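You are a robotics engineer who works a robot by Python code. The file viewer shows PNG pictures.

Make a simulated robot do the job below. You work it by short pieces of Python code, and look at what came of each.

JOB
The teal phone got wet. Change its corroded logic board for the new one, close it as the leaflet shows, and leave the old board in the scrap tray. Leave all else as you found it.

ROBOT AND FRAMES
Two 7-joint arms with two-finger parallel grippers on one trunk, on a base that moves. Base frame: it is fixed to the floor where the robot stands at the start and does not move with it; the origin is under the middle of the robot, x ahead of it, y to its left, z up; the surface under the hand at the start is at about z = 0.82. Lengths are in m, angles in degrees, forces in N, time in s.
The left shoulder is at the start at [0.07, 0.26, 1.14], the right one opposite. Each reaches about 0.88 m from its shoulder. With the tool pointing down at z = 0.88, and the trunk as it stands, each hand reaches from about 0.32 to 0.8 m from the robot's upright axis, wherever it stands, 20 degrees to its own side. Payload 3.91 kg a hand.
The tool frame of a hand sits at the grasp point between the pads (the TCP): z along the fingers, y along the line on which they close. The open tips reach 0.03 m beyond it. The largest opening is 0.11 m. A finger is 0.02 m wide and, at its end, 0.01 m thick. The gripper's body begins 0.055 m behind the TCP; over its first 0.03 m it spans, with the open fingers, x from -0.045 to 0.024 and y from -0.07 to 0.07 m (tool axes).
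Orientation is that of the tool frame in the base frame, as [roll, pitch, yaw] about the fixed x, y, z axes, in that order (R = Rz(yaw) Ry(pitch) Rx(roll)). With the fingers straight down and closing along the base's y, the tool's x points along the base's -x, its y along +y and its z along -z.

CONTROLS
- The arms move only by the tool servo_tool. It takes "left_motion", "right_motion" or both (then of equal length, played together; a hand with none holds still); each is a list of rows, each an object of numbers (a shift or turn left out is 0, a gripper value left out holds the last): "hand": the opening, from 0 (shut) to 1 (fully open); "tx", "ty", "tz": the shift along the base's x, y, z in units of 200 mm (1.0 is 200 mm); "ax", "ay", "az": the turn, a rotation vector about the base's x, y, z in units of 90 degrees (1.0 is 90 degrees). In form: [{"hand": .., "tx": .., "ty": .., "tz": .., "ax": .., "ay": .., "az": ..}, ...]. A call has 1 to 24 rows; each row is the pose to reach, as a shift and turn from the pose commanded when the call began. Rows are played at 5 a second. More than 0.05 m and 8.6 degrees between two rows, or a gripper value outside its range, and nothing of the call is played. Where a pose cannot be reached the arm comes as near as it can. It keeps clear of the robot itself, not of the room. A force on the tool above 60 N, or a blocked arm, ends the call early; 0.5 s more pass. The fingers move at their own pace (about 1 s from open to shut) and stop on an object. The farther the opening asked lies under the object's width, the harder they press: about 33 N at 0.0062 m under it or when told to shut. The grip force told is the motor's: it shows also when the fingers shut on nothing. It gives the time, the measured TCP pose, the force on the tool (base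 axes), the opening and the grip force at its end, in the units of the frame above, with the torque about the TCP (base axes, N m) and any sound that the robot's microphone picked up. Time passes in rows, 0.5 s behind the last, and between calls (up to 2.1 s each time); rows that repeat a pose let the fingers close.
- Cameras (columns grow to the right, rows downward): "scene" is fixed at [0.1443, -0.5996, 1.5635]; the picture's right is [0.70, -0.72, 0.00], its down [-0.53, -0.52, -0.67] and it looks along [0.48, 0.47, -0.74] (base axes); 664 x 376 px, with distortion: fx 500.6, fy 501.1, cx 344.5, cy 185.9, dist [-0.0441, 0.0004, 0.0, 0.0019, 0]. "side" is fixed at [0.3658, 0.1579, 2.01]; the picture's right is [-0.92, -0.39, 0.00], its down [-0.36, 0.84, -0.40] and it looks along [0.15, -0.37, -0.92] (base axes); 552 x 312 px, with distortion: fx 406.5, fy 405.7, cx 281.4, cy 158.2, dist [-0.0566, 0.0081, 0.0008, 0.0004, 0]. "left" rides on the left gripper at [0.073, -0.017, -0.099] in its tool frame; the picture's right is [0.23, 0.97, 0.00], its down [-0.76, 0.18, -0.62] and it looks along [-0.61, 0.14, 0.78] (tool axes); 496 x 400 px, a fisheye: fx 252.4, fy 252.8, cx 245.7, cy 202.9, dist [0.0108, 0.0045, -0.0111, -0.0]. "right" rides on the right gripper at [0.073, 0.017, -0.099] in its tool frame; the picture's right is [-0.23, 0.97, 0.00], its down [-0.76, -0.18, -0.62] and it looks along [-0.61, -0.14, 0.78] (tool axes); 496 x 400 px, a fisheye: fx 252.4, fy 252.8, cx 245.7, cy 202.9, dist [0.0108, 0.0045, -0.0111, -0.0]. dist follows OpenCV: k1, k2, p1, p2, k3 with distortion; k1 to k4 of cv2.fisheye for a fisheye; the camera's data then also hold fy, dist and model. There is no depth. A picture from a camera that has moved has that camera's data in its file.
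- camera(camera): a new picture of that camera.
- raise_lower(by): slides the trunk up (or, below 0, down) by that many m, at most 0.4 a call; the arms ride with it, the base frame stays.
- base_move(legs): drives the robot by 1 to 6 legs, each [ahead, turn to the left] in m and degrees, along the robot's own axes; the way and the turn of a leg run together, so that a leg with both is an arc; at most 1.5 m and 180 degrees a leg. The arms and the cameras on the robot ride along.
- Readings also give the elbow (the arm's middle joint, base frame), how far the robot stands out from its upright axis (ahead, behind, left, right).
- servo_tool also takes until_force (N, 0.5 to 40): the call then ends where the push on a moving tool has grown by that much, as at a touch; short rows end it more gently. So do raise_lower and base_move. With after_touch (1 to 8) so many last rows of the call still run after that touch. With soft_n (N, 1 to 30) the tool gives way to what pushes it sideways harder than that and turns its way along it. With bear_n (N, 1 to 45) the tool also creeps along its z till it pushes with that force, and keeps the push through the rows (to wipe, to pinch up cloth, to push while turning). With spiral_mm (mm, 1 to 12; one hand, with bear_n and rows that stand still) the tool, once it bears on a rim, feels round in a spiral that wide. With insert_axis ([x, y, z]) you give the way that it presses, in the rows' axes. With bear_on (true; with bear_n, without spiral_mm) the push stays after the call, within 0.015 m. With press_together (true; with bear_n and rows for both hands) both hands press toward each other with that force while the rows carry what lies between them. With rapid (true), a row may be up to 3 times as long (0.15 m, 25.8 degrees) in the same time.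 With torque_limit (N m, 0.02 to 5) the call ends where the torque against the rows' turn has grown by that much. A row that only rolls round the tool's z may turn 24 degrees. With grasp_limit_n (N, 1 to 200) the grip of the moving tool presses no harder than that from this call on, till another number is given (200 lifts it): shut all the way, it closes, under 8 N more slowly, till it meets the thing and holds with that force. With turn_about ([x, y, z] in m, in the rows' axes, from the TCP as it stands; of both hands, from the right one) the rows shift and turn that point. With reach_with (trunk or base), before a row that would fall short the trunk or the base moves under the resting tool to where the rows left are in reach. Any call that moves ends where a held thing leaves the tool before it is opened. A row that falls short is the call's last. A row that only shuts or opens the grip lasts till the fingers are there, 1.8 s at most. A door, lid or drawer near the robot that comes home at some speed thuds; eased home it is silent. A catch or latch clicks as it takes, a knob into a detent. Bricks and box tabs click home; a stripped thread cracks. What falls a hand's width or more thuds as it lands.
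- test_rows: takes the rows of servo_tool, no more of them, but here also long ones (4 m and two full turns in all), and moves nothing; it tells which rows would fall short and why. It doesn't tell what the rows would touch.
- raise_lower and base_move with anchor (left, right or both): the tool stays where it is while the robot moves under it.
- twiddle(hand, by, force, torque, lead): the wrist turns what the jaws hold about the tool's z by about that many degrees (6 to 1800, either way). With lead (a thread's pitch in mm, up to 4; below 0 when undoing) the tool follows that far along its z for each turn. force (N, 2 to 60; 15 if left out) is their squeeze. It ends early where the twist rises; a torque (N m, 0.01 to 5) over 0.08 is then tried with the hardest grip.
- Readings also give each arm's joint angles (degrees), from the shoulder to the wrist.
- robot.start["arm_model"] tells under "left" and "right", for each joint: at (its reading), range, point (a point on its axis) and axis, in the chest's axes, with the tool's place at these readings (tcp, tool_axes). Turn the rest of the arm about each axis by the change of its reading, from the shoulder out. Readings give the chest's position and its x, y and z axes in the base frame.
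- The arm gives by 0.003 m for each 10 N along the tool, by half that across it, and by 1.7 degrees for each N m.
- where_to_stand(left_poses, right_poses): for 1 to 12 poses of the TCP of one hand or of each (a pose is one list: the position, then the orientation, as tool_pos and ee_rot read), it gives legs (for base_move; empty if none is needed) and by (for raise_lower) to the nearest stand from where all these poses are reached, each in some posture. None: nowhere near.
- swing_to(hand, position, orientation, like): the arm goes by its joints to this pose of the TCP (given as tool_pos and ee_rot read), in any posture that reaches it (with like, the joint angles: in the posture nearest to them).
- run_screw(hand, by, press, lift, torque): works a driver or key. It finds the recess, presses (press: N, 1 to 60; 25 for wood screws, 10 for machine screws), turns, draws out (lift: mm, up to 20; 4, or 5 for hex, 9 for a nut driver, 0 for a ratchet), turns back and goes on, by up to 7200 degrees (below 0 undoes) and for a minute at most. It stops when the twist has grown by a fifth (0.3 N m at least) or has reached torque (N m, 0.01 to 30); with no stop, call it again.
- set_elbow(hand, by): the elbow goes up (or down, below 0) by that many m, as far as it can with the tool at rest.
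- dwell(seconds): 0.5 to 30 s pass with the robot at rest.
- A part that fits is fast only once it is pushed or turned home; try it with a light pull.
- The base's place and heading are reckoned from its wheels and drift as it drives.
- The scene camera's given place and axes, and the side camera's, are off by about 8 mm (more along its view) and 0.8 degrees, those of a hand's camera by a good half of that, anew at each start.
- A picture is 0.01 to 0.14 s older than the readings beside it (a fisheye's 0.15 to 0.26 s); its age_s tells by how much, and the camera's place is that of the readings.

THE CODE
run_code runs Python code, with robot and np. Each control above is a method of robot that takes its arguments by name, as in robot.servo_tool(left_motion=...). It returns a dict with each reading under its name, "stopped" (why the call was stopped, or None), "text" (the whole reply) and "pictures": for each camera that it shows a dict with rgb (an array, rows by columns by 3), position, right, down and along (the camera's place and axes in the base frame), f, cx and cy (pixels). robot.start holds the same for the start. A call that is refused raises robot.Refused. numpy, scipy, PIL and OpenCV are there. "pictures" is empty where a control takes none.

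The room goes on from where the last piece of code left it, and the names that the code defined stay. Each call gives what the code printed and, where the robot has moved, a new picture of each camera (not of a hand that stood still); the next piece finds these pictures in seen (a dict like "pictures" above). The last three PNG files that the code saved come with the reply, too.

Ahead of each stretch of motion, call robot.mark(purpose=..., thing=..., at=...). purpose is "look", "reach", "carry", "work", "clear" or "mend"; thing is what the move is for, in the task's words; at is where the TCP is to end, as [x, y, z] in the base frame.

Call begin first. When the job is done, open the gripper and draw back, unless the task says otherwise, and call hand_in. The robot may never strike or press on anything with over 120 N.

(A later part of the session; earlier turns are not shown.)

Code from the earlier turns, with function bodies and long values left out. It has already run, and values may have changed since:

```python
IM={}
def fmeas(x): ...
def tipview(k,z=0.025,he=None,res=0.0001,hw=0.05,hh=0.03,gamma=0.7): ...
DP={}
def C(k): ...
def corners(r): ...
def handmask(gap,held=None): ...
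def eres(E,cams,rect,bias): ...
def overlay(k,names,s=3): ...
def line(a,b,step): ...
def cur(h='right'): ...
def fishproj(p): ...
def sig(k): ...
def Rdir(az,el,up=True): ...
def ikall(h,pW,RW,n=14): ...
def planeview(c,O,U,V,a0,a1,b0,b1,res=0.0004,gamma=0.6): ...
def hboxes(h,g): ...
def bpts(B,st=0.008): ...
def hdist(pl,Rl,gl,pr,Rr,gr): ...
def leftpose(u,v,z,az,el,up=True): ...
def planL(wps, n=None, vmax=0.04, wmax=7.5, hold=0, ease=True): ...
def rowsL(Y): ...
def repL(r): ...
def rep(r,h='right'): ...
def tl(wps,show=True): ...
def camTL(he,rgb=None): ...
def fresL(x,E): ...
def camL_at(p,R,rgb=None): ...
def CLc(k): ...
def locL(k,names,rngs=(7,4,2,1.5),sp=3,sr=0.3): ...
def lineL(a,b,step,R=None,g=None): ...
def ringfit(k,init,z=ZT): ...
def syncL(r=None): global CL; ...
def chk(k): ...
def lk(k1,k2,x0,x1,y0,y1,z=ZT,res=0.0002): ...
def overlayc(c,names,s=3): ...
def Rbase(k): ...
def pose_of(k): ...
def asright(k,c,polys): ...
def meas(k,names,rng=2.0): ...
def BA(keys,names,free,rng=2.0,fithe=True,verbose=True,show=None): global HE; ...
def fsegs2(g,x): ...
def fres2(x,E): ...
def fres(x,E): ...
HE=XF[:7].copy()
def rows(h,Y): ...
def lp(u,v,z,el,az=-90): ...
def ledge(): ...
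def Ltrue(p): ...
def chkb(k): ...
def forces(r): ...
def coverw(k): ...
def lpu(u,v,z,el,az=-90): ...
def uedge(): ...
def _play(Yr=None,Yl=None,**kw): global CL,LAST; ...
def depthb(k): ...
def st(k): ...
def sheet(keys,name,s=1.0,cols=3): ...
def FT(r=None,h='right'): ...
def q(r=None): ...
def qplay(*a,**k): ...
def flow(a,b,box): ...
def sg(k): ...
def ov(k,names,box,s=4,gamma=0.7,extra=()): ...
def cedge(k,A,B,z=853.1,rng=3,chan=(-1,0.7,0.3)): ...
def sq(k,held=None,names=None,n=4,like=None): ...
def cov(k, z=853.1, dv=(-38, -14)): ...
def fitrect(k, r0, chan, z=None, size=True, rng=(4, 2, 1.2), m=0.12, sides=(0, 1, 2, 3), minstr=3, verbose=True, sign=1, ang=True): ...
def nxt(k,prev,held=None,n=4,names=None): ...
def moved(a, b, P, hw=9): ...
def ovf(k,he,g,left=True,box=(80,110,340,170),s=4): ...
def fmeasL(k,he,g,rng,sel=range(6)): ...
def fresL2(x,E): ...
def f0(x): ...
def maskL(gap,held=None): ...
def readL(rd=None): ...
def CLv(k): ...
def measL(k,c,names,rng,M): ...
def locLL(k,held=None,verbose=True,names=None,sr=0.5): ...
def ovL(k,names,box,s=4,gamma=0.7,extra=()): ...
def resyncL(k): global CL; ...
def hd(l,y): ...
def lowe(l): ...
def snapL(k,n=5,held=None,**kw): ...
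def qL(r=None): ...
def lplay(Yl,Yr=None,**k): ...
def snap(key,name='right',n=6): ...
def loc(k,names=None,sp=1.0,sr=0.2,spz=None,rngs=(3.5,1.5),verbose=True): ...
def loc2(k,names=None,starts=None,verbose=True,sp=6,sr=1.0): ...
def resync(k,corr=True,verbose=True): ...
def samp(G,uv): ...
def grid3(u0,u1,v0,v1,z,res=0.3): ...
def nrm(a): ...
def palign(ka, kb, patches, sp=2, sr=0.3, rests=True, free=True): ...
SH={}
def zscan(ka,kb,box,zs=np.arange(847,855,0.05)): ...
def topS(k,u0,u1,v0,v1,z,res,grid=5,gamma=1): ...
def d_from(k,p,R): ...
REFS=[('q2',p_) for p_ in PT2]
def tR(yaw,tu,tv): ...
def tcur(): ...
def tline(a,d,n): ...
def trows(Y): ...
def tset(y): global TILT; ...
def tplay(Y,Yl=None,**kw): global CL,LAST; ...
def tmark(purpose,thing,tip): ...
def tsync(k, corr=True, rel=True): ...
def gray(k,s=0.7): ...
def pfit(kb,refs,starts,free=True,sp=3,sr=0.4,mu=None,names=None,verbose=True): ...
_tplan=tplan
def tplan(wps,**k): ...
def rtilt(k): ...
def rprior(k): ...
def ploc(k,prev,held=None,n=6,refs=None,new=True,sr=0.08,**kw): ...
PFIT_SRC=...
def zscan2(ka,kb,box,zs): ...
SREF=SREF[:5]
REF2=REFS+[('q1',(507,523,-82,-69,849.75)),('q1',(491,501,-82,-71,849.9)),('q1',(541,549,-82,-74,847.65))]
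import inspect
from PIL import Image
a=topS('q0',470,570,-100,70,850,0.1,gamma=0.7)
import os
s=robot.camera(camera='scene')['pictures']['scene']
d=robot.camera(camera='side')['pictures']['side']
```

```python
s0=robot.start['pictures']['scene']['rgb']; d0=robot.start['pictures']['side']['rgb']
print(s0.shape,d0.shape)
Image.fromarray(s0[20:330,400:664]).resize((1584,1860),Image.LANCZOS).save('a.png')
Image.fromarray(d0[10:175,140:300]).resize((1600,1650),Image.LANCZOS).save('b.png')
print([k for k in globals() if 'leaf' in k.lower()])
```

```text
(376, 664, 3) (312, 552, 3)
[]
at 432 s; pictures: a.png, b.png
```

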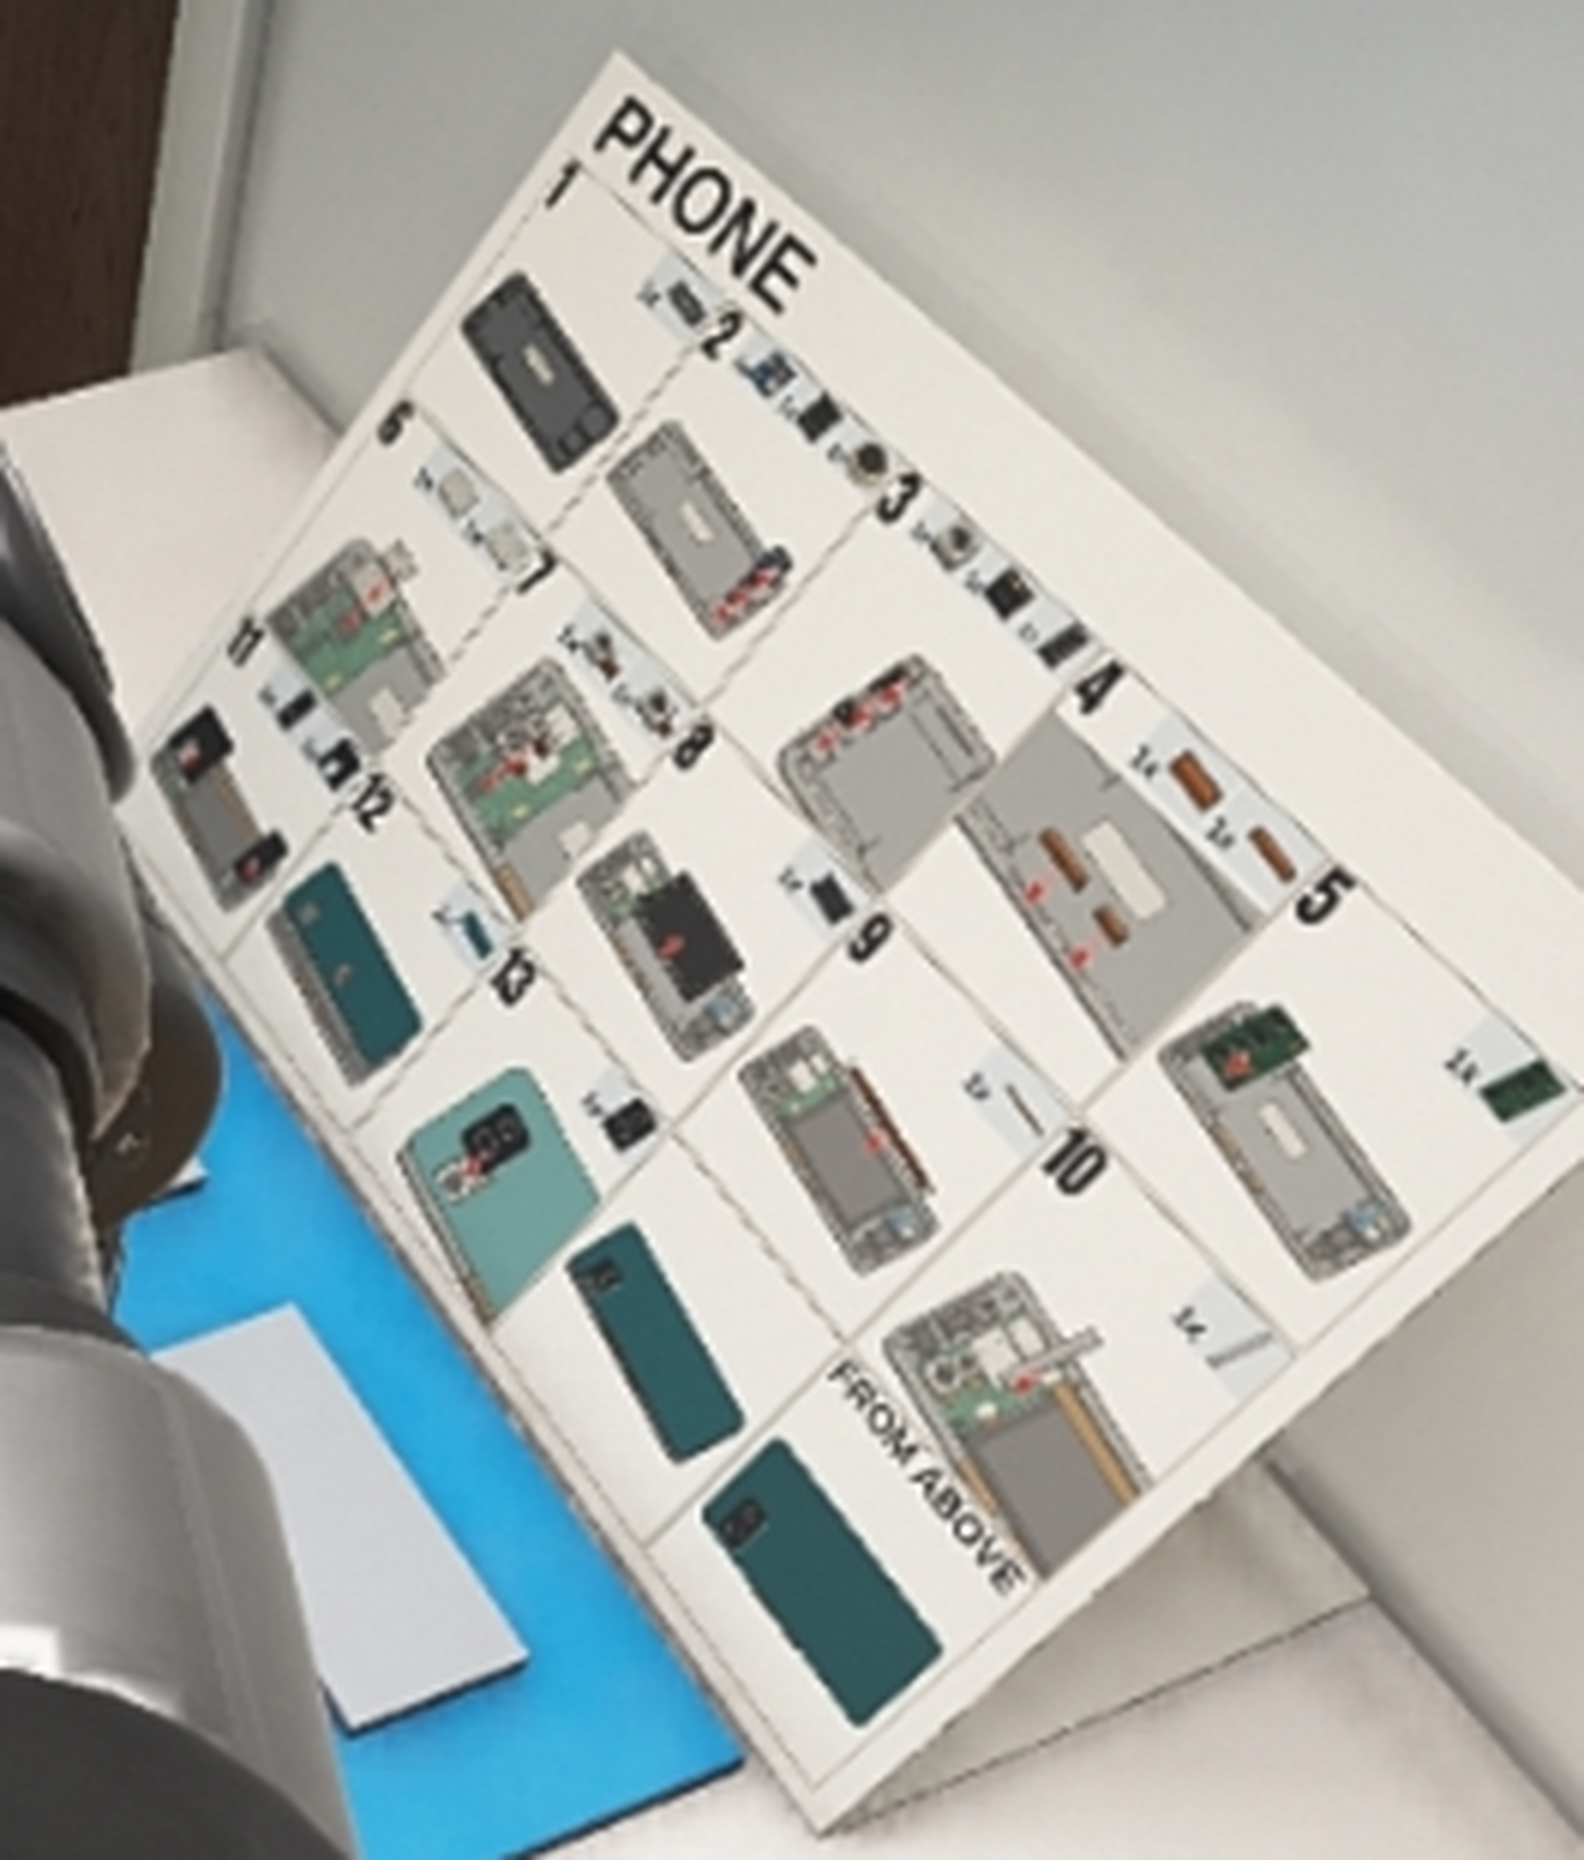

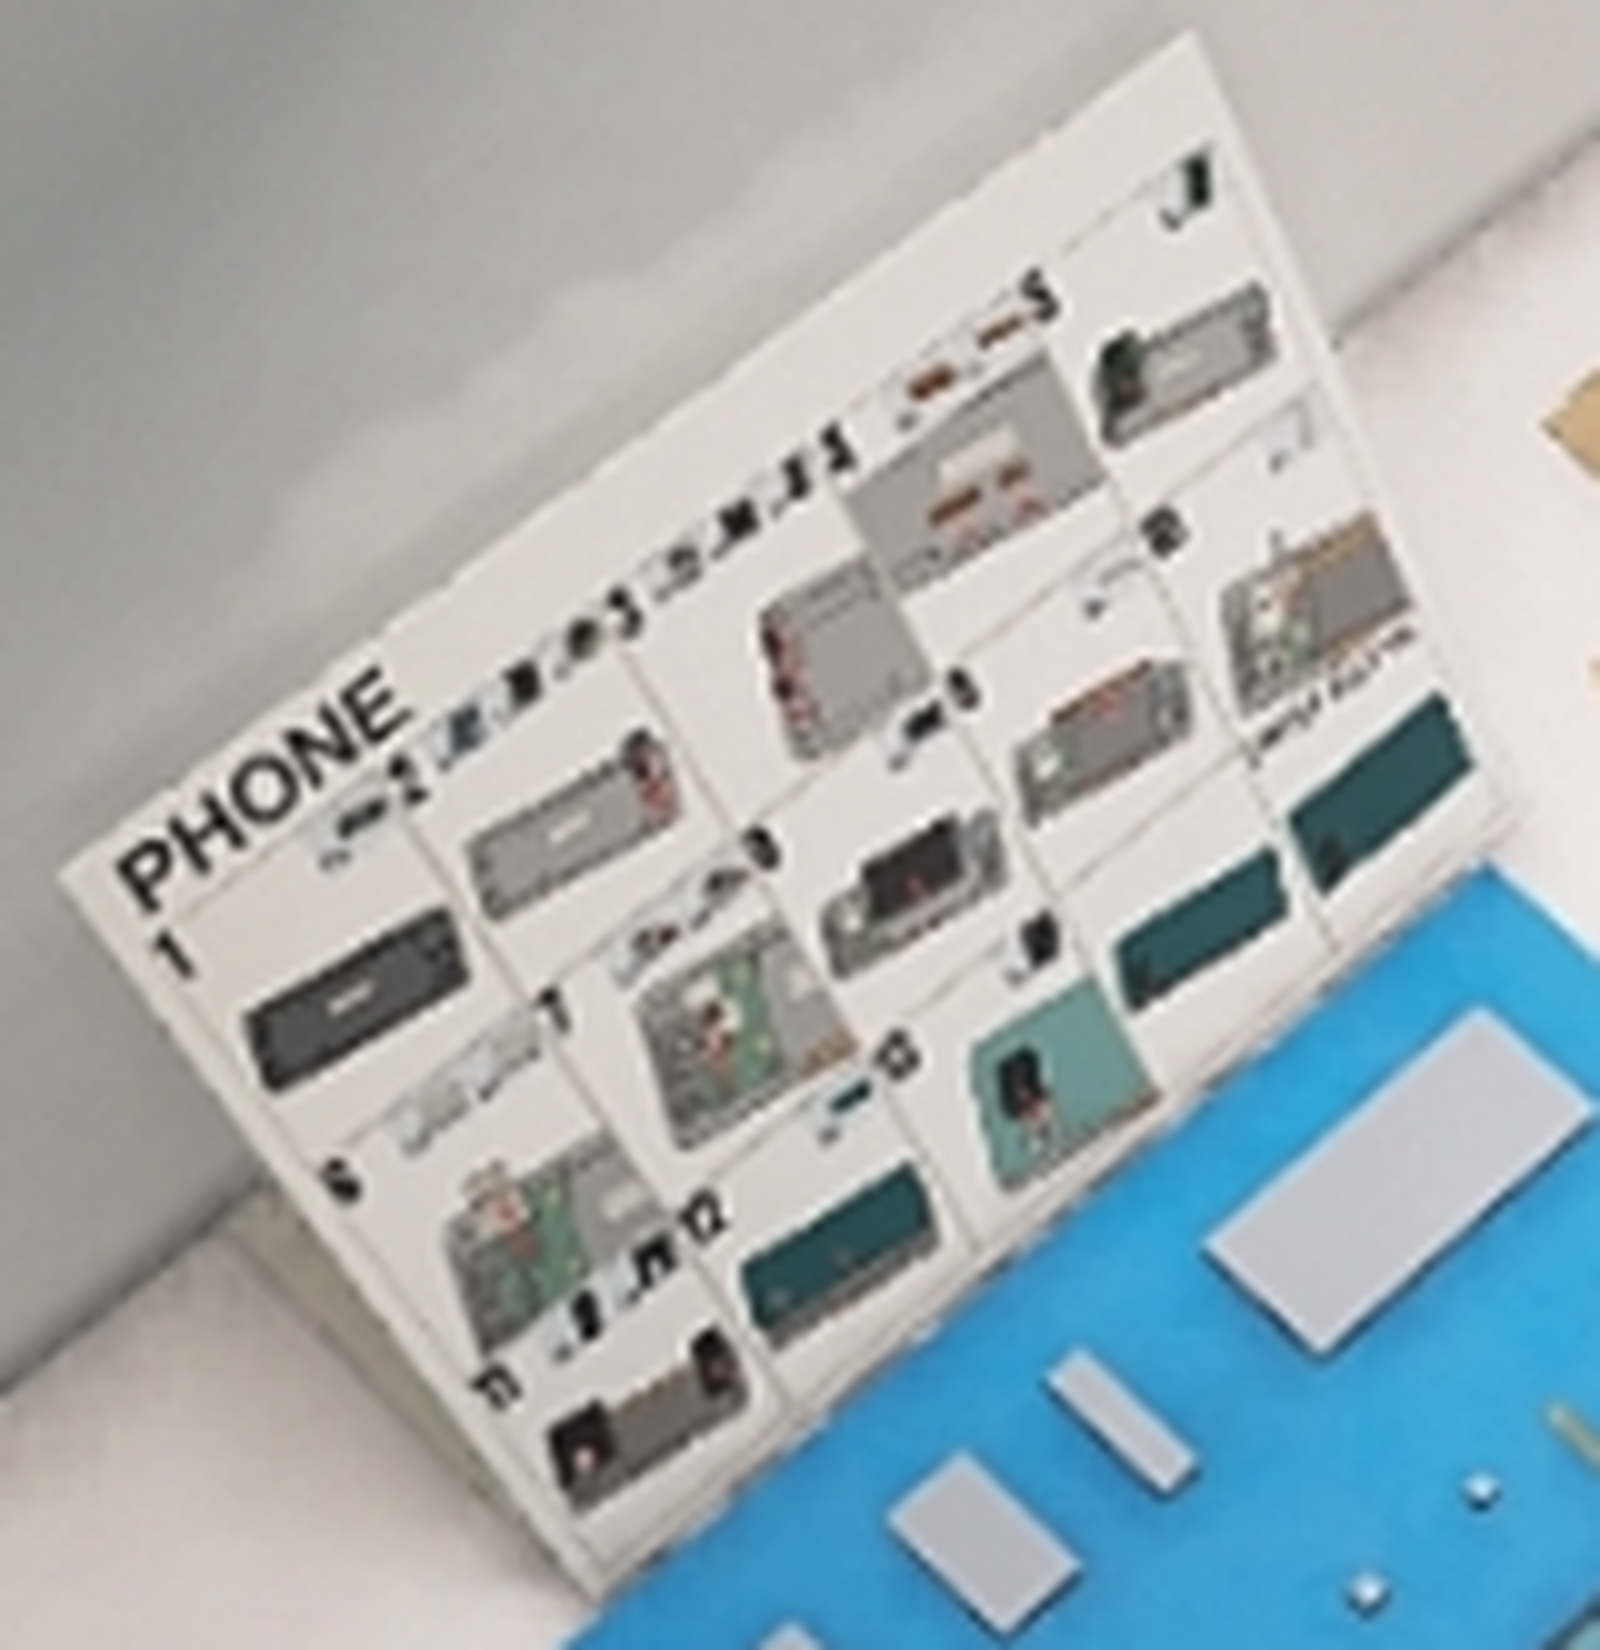

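```python
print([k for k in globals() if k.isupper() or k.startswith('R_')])
for k in ['RECTS','REST','RESTS','PLACE','COV_T','COVERED']:
    if k in globals(): print(k,globals()[k])
a=topS('v0',560,680,-20,160,841,0.1,grid=10,gamma=0.8)
Image.fromarray(a).save('a.png')
snap('l44','left',5)
Image.fromarray(IM['l44']['rgb']).resize((1488,1200),Image.LANCZOS).save('b.png')
```

```text
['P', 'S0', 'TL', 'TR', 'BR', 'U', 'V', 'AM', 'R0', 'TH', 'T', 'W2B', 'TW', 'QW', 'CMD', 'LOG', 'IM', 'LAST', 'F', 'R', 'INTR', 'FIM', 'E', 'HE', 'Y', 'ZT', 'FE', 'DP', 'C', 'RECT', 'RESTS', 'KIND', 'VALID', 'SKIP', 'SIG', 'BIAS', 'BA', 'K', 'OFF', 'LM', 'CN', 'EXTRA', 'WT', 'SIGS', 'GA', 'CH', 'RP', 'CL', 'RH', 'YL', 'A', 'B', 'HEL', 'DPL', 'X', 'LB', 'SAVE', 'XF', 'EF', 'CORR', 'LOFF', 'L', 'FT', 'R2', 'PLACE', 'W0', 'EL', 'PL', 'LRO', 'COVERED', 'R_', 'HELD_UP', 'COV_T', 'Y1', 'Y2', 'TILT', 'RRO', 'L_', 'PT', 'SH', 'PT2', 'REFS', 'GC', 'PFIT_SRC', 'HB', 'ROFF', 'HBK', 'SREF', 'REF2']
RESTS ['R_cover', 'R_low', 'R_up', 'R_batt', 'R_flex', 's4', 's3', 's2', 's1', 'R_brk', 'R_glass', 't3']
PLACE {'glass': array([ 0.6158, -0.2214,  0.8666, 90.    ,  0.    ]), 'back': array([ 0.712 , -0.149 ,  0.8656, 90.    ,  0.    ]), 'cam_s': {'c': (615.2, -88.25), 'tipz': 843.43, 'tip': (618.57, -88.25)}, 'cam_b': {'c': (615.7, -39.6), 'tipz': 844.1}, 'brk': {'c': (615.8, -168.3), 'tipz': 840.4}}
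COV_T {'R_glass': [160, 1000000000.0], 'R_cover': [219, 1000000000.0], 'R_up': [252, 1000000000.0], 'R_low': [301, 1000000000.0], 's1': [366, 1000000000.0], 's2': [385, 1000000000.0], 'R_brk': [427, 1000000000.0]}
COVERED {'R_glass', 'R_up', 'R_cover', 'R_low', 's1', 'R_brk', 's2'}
at 432 s; pictures: a.png, b.png
```

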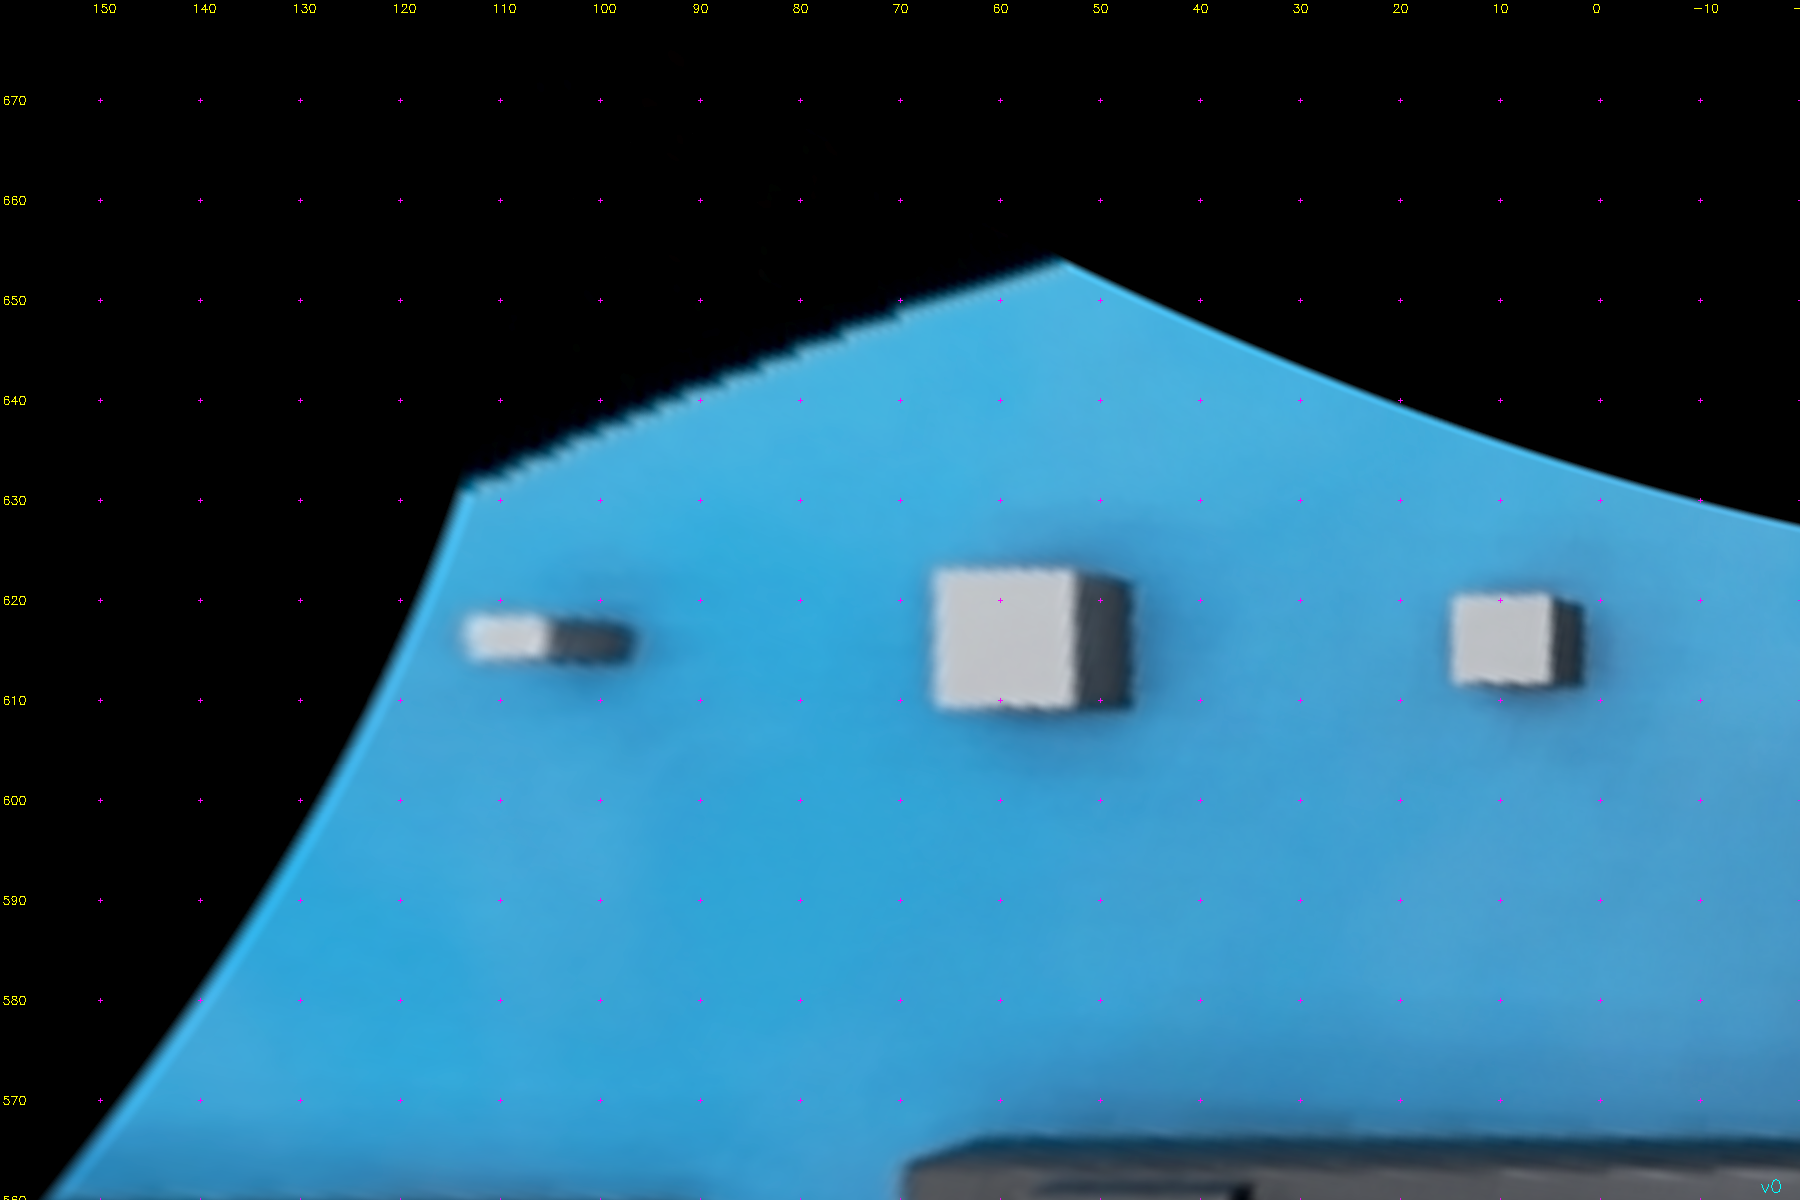

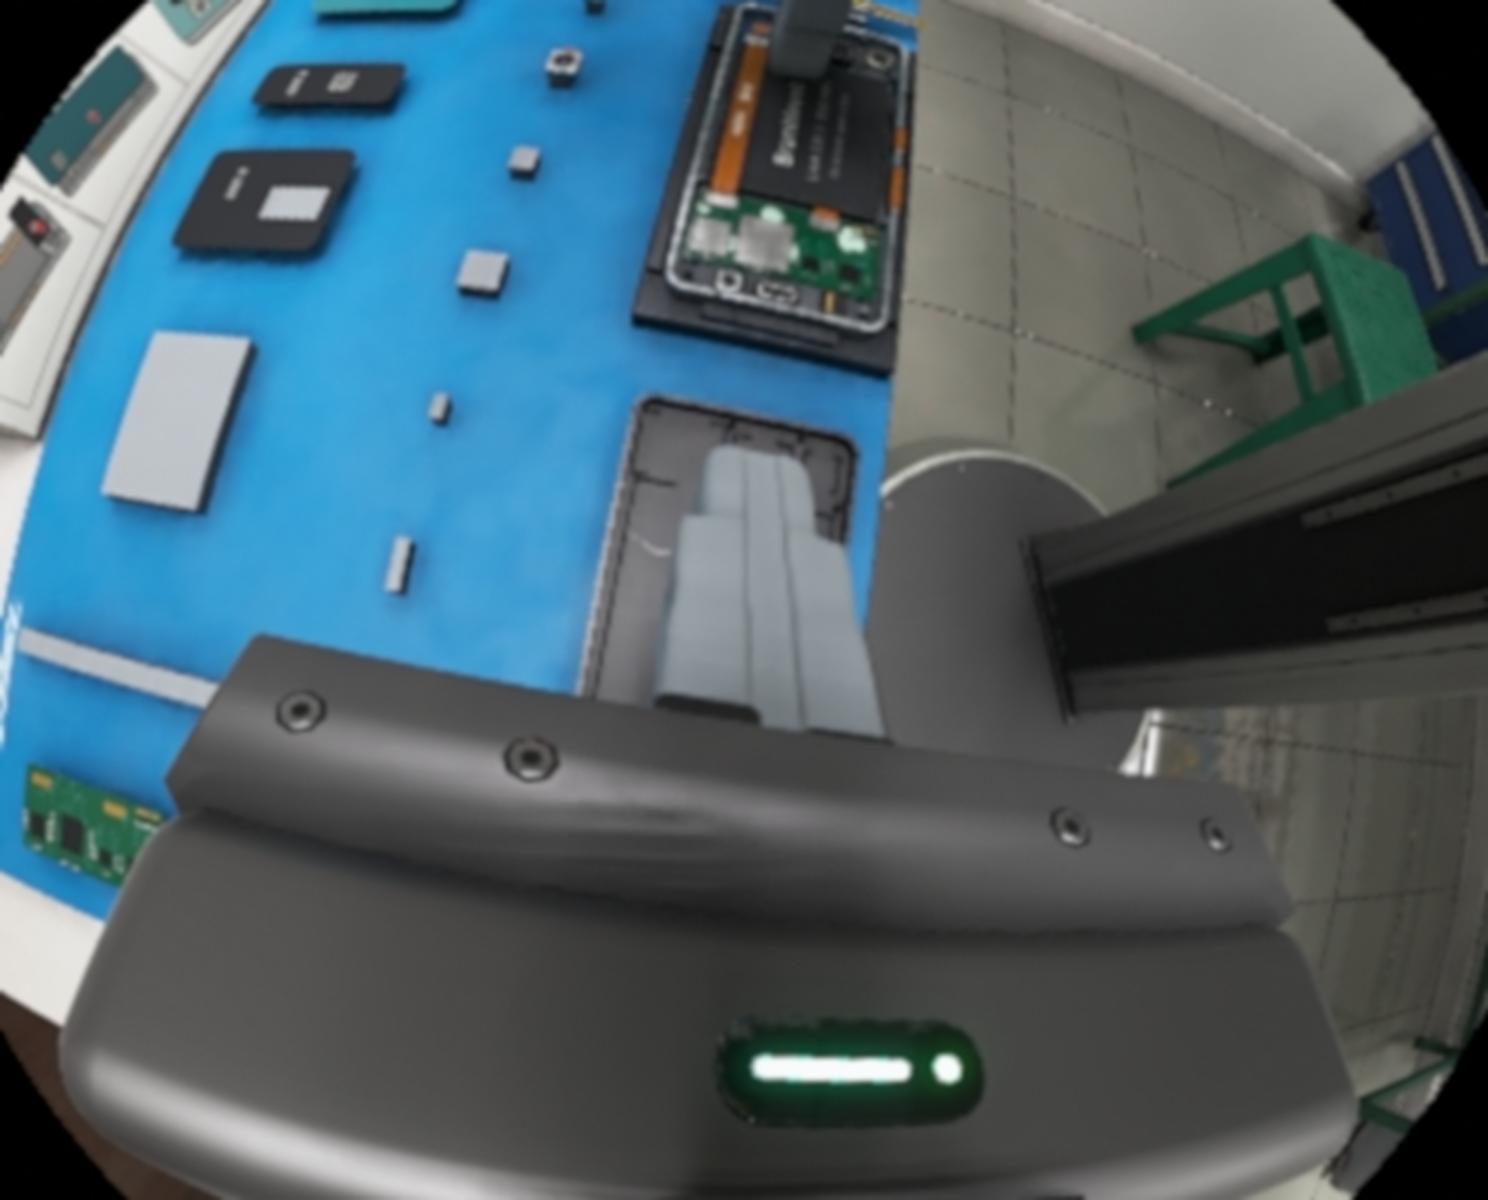

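```python
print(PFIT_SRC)
_=ploc('v0b','v0')
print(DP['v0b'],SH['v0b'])
print(FT())
Image.fromarray(tipview('v0b',z=0.030,hw=0.025,hh=0.02,res=0.00005)).save('a.png')
```

```text
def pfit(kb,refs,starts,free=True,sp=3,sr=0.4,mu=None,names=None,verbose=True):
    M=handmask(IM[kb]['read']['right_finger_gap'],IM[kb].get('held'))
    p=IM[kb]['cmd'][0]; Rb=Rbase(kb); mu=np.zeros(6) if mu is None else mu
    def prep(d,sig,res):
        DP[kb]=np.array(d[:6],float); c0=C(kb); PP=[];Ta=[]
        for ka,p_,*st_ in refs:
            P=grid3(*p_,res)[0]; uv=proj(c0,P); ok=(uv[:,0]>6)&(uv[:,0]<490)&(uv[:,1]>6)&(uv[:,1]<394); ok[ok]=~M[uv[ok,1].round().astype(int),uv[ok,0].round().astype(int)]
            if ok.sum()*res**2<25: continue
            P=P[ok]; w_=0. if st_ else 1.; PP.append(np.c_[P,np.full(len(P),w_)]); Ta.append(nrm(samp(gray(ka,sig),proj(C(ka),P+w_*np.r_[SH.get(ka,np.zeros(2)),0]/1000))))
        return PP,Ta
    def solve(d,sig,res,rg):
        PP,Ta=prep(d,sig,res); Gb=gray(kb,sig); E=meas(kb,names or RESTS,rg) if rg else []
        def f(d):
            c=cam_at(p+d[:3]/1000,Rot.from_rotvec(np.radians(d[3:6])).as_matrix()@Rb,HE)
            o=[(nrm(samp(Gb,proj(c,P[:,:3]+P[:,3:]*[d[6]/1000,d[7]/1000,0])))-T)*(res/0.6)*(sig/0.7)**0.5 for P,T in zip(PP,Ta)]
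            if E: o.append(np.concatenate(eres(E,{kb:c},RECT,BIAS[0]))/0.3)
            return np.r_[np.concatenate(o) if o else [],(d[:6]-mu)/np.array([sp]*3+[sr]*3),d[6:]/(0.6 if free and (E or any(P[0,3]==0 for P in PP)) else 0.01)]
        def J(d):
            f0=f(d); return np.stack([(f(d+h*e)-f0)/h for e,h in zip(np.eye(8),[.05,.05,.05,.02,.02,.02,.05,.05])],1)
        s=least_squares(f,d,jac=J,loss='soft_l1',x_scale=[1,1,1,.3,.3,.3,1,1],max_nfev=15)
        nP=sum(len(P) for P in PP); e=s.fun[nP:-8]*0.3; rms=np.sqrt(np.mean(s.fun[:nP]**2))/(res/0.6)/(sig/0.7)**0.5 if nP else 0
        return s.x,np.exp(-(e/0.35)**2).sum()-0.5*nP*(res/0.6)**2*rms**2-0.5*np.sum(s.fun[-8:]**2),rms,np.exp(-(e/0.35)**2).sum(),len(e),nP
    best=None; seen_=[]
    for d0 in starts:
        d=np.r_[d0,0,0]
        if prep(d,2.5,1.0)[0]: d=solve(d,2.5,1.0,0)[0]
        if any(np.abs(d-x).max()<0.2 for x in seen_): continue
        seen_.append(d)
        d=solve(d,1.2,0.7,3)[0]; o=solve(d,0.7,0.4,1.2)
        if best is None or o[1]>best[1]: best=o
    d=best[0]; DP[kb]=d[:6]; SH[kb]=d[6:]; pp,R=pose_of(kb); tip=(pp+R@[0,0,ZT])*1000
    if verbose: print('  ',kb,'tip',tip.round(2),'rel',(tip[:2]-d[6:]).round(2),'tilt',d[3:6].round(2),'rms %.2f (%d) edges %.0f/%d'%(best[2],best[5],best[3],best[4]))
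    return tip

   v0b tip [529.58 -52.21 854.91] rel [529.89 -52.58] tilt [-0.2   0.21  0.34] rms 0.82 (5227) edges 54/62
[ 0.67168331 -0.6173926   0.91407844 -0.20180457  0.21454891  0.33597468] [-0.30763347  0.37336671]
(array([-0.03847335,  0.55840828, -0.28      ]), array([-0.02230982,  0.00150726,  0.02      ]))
at 432 s; pictures: a.png
```

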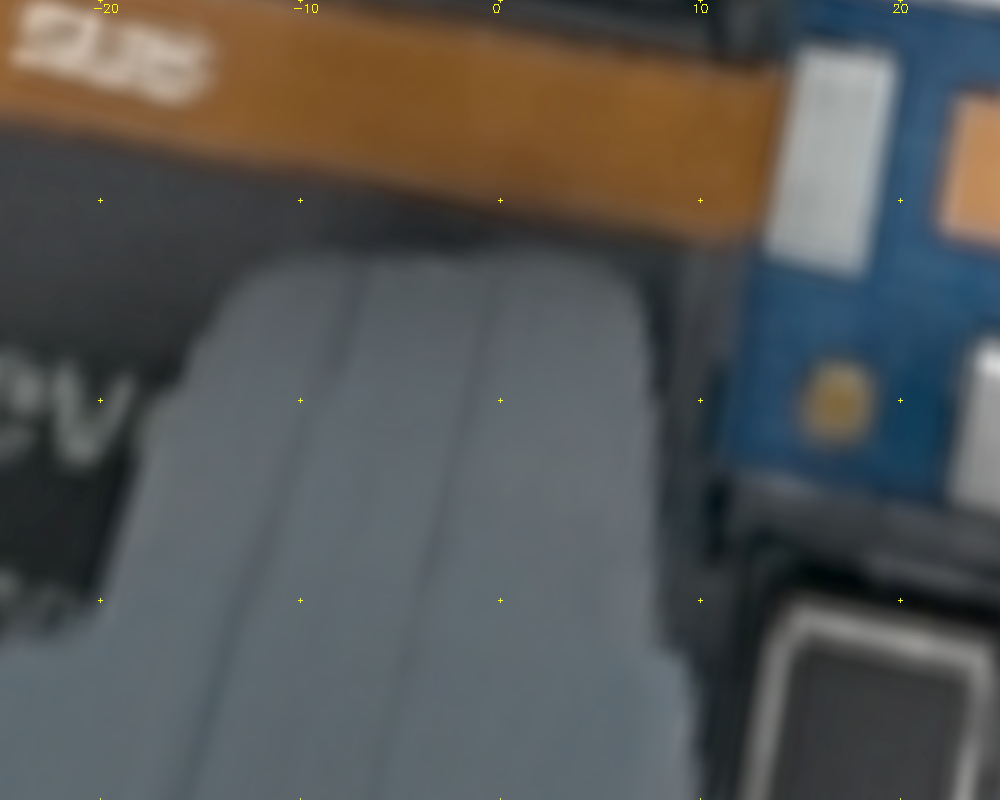

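```python
c=tcur(); c[:3]=[529.6,-52.3,854.5]; tset(c)
tmark('work','flex cable: unclip it by its edge',[535,-52,850])
Y=tplan([[529.8,-52,850.6],[530.5,-52,849.7]],n=4,hold=2)
r=tplay(Y)
_=ploc('v1','v0b')
```

```text
t433.7 cmd [530.5 -52.  849.7 190.    0.    0.    0. ] read [530.5 -51.7 850.8] F [ 0.  -0.  -0.3] T [0.   0.02 0.  ] gap 0.0 G 25.5 
   v1 tip [530.05 -52.36 851.33] rel [530.43 -52.68] tilt [-0.18  0.3   0.34] rms 0.84 (5074) edges 55/63
at 434 s; pictures: scene, right, side
```

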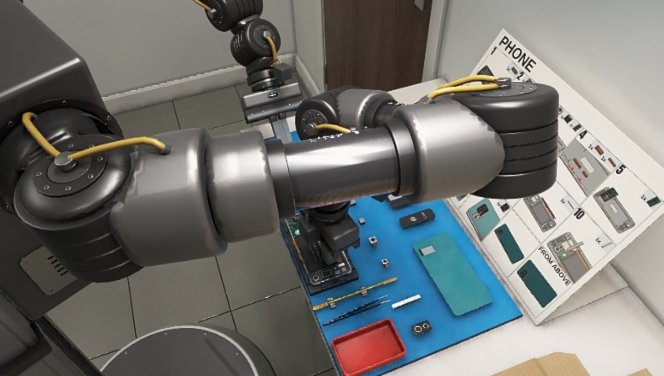

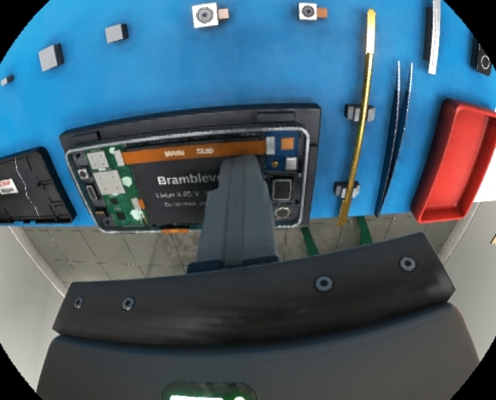

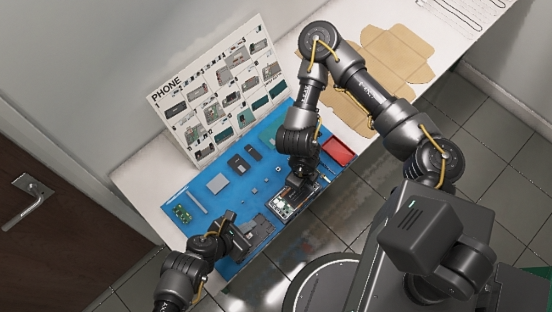

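```python
Y=tplan([[530.8,-52,847.8]],n=2,hold=2)
r=tplay(Y)
_=ploc('v2','v1')
```

```text
t434.6 cmd [530.8 -52.  847.8 190.    0.    0.    0. ] read [530.7 -51.7 850.4] F [-0.3 -1.7  3. ] T [-0.02 -0.06  0.  ] gap 0.0 G 25.5 
   v2 tip [530.18 -52.21 850.97] rel [530.65 -52.53] tilt [-0.26  0.21  0.28] rms 0.87 (5034) edges 57/63
at 435 s; pictures: scene, side
```

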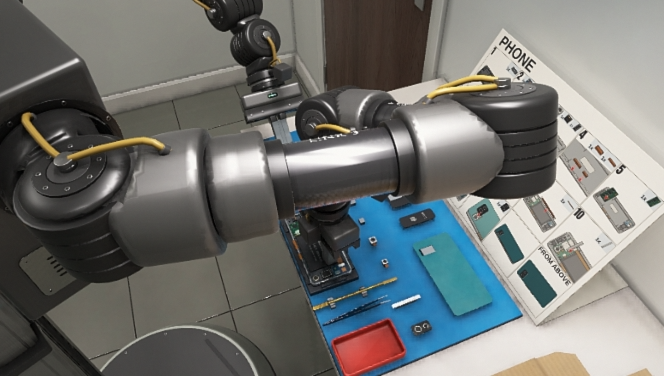

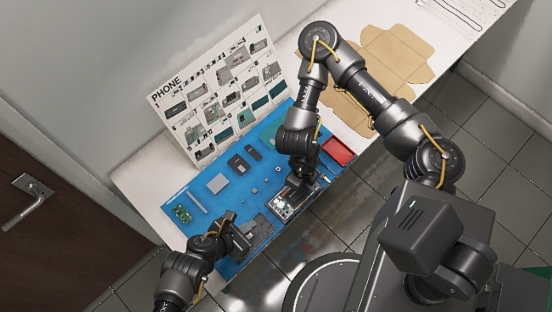

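```python
a=tipview('v2',z=0.030,he=HE,hw=0.03,hh=0.02,res=0.00005)
Image.fromarray(a).save('a.png')
a=topS('v2',515,560,-85,-20,850.6,0.05,gamma=0.7)
Image.fromarray(a).save('b.png')
print(robot.dwell.__doc__ if hasattr(robot.dwell,'__doc__') else '')
```

```text
None
at 435 s; pictures: a.png, b.png
```

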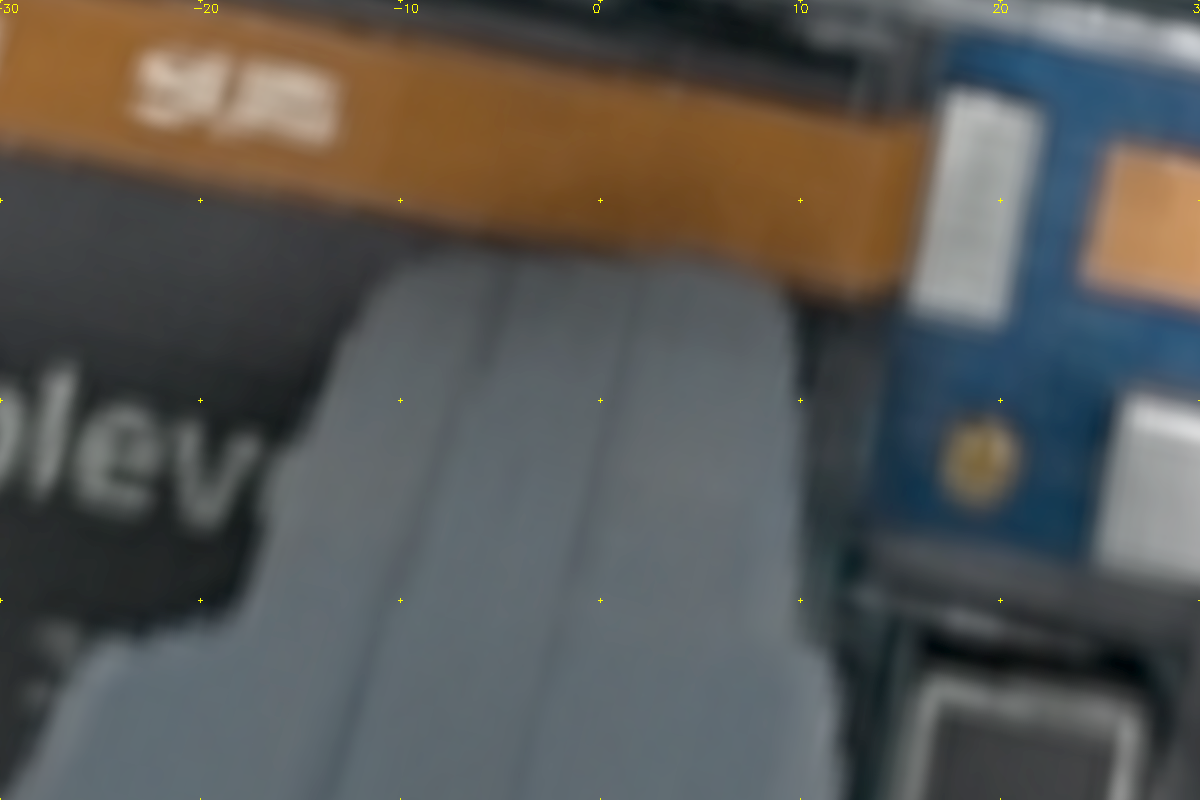

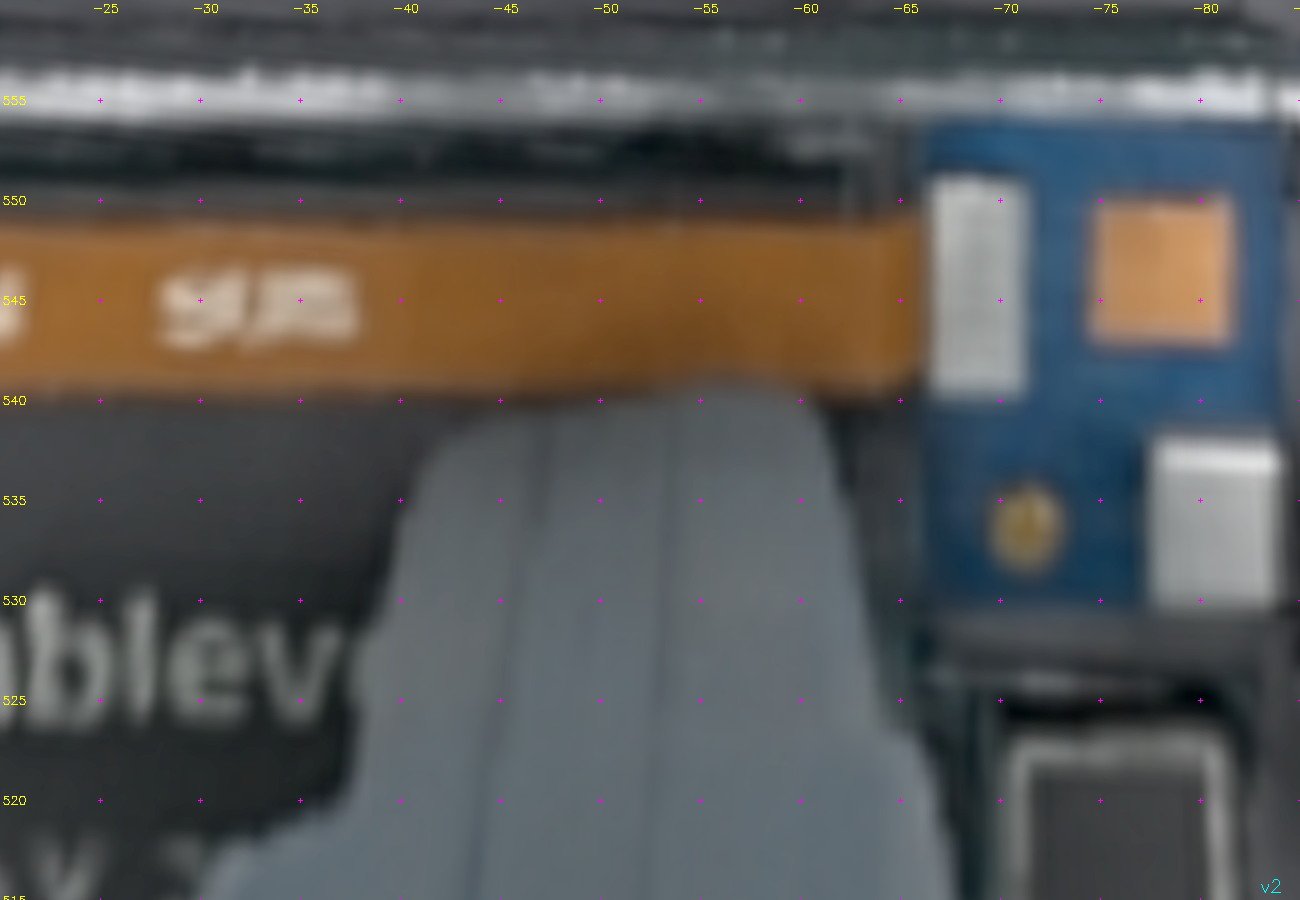

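```python
Y=tplan([[527.2,-52,848.3],[527.0,-52,847.2]],n=3,hold=2)
r=tplay(Y)
_=ploc('v3','v2')
a=topS('v3',515,560,-85,-20,850.6,0.05,gamma=0.7)
Image.fromarray(a).save('b.png')
```

```text
t435.7 cmd [527.  -52.  847.2 190.    0.    0.    0. ] read [528.2 -51.8 850.9] F [1.9 0.2 3.7] T [ 0.04 -0.06  0.01] gap 0.0 G 25.8 
   v3 tip [528.52 -52.03 850.41] rel [528.95 -52.32] tilt [-0.19  0.14  0.3 ] rms 0.85 (5169) edges 59/64
at 436 s; pictures: scene, side, b.png
```

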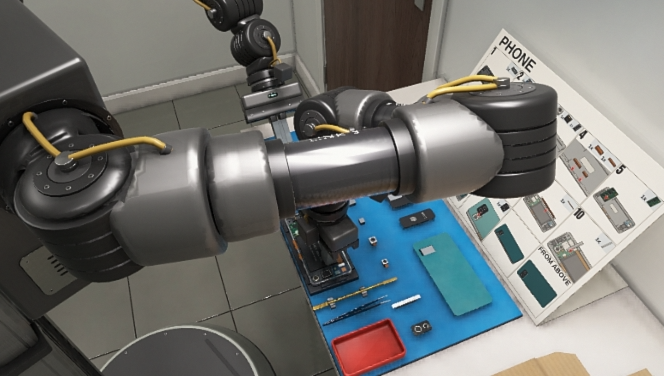

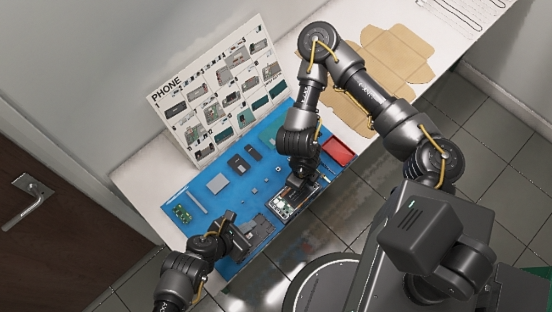

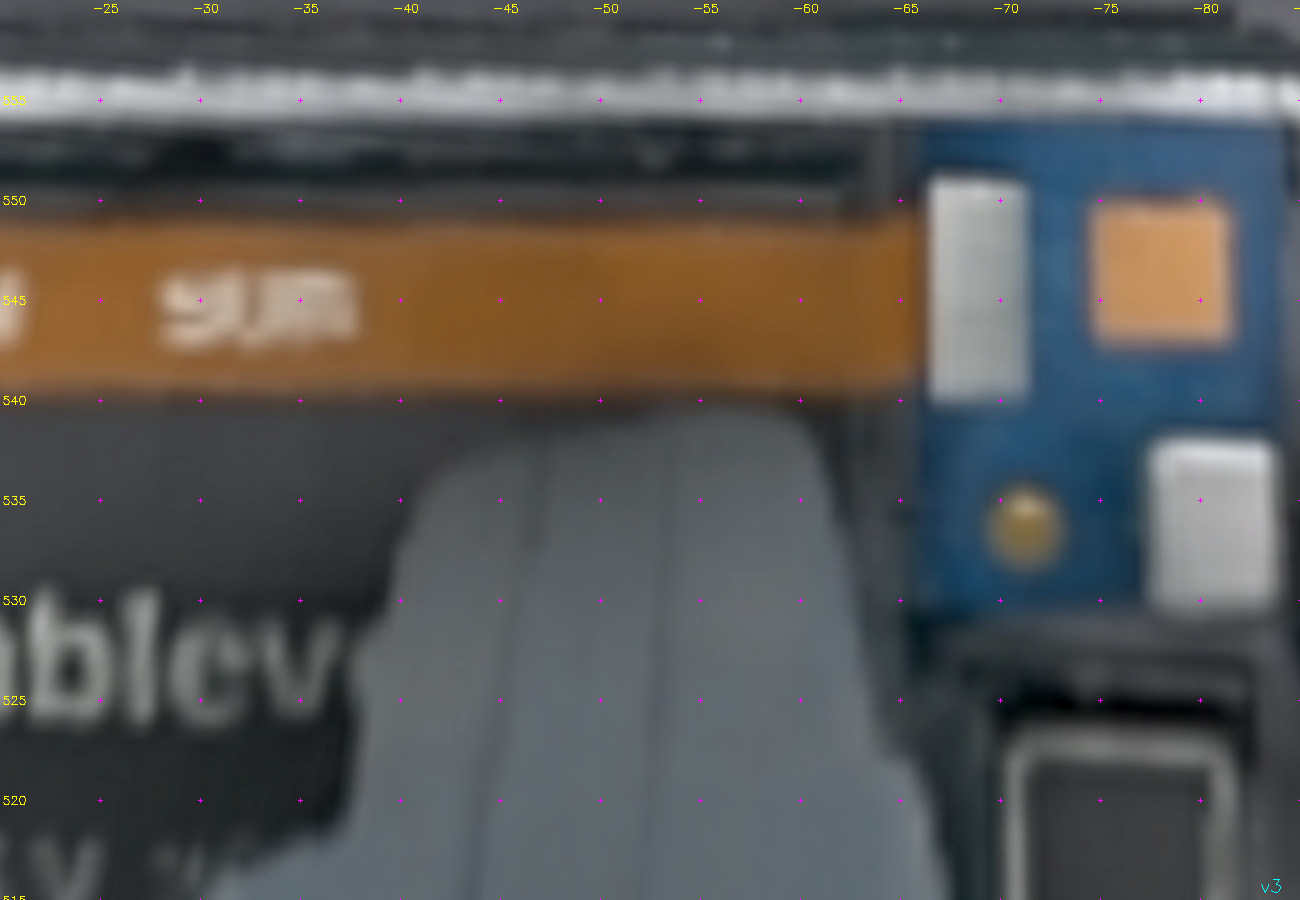

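```python
Y=tplan([[534.5,-52,847.3]],n=5,hold=2,ease=False)
r=tplay(Y)
_=ploc('v4','v3')
a=topS('v4',515,560,-85,30,850.6,0.07,gamma=0.7)
Image.fromarray(a).save('b.png')
```

```text
t437.2 cmd [534.5 -52.  847.3 190.    0.    0.    0. ] read [530.2 -51.8 850. ] F [-7.  -1.   6.1] T [-0.    0.13 -0.02] gap 0.0 G 26.0 
   v4 tip [530.99 -52.05 850.43] rel [530.94 -52.41] tilt [-0.19  0.77  0.35] rms 0.83 (4914) edges 58/64
at 437 s; pictures: scene, side, b.png
```

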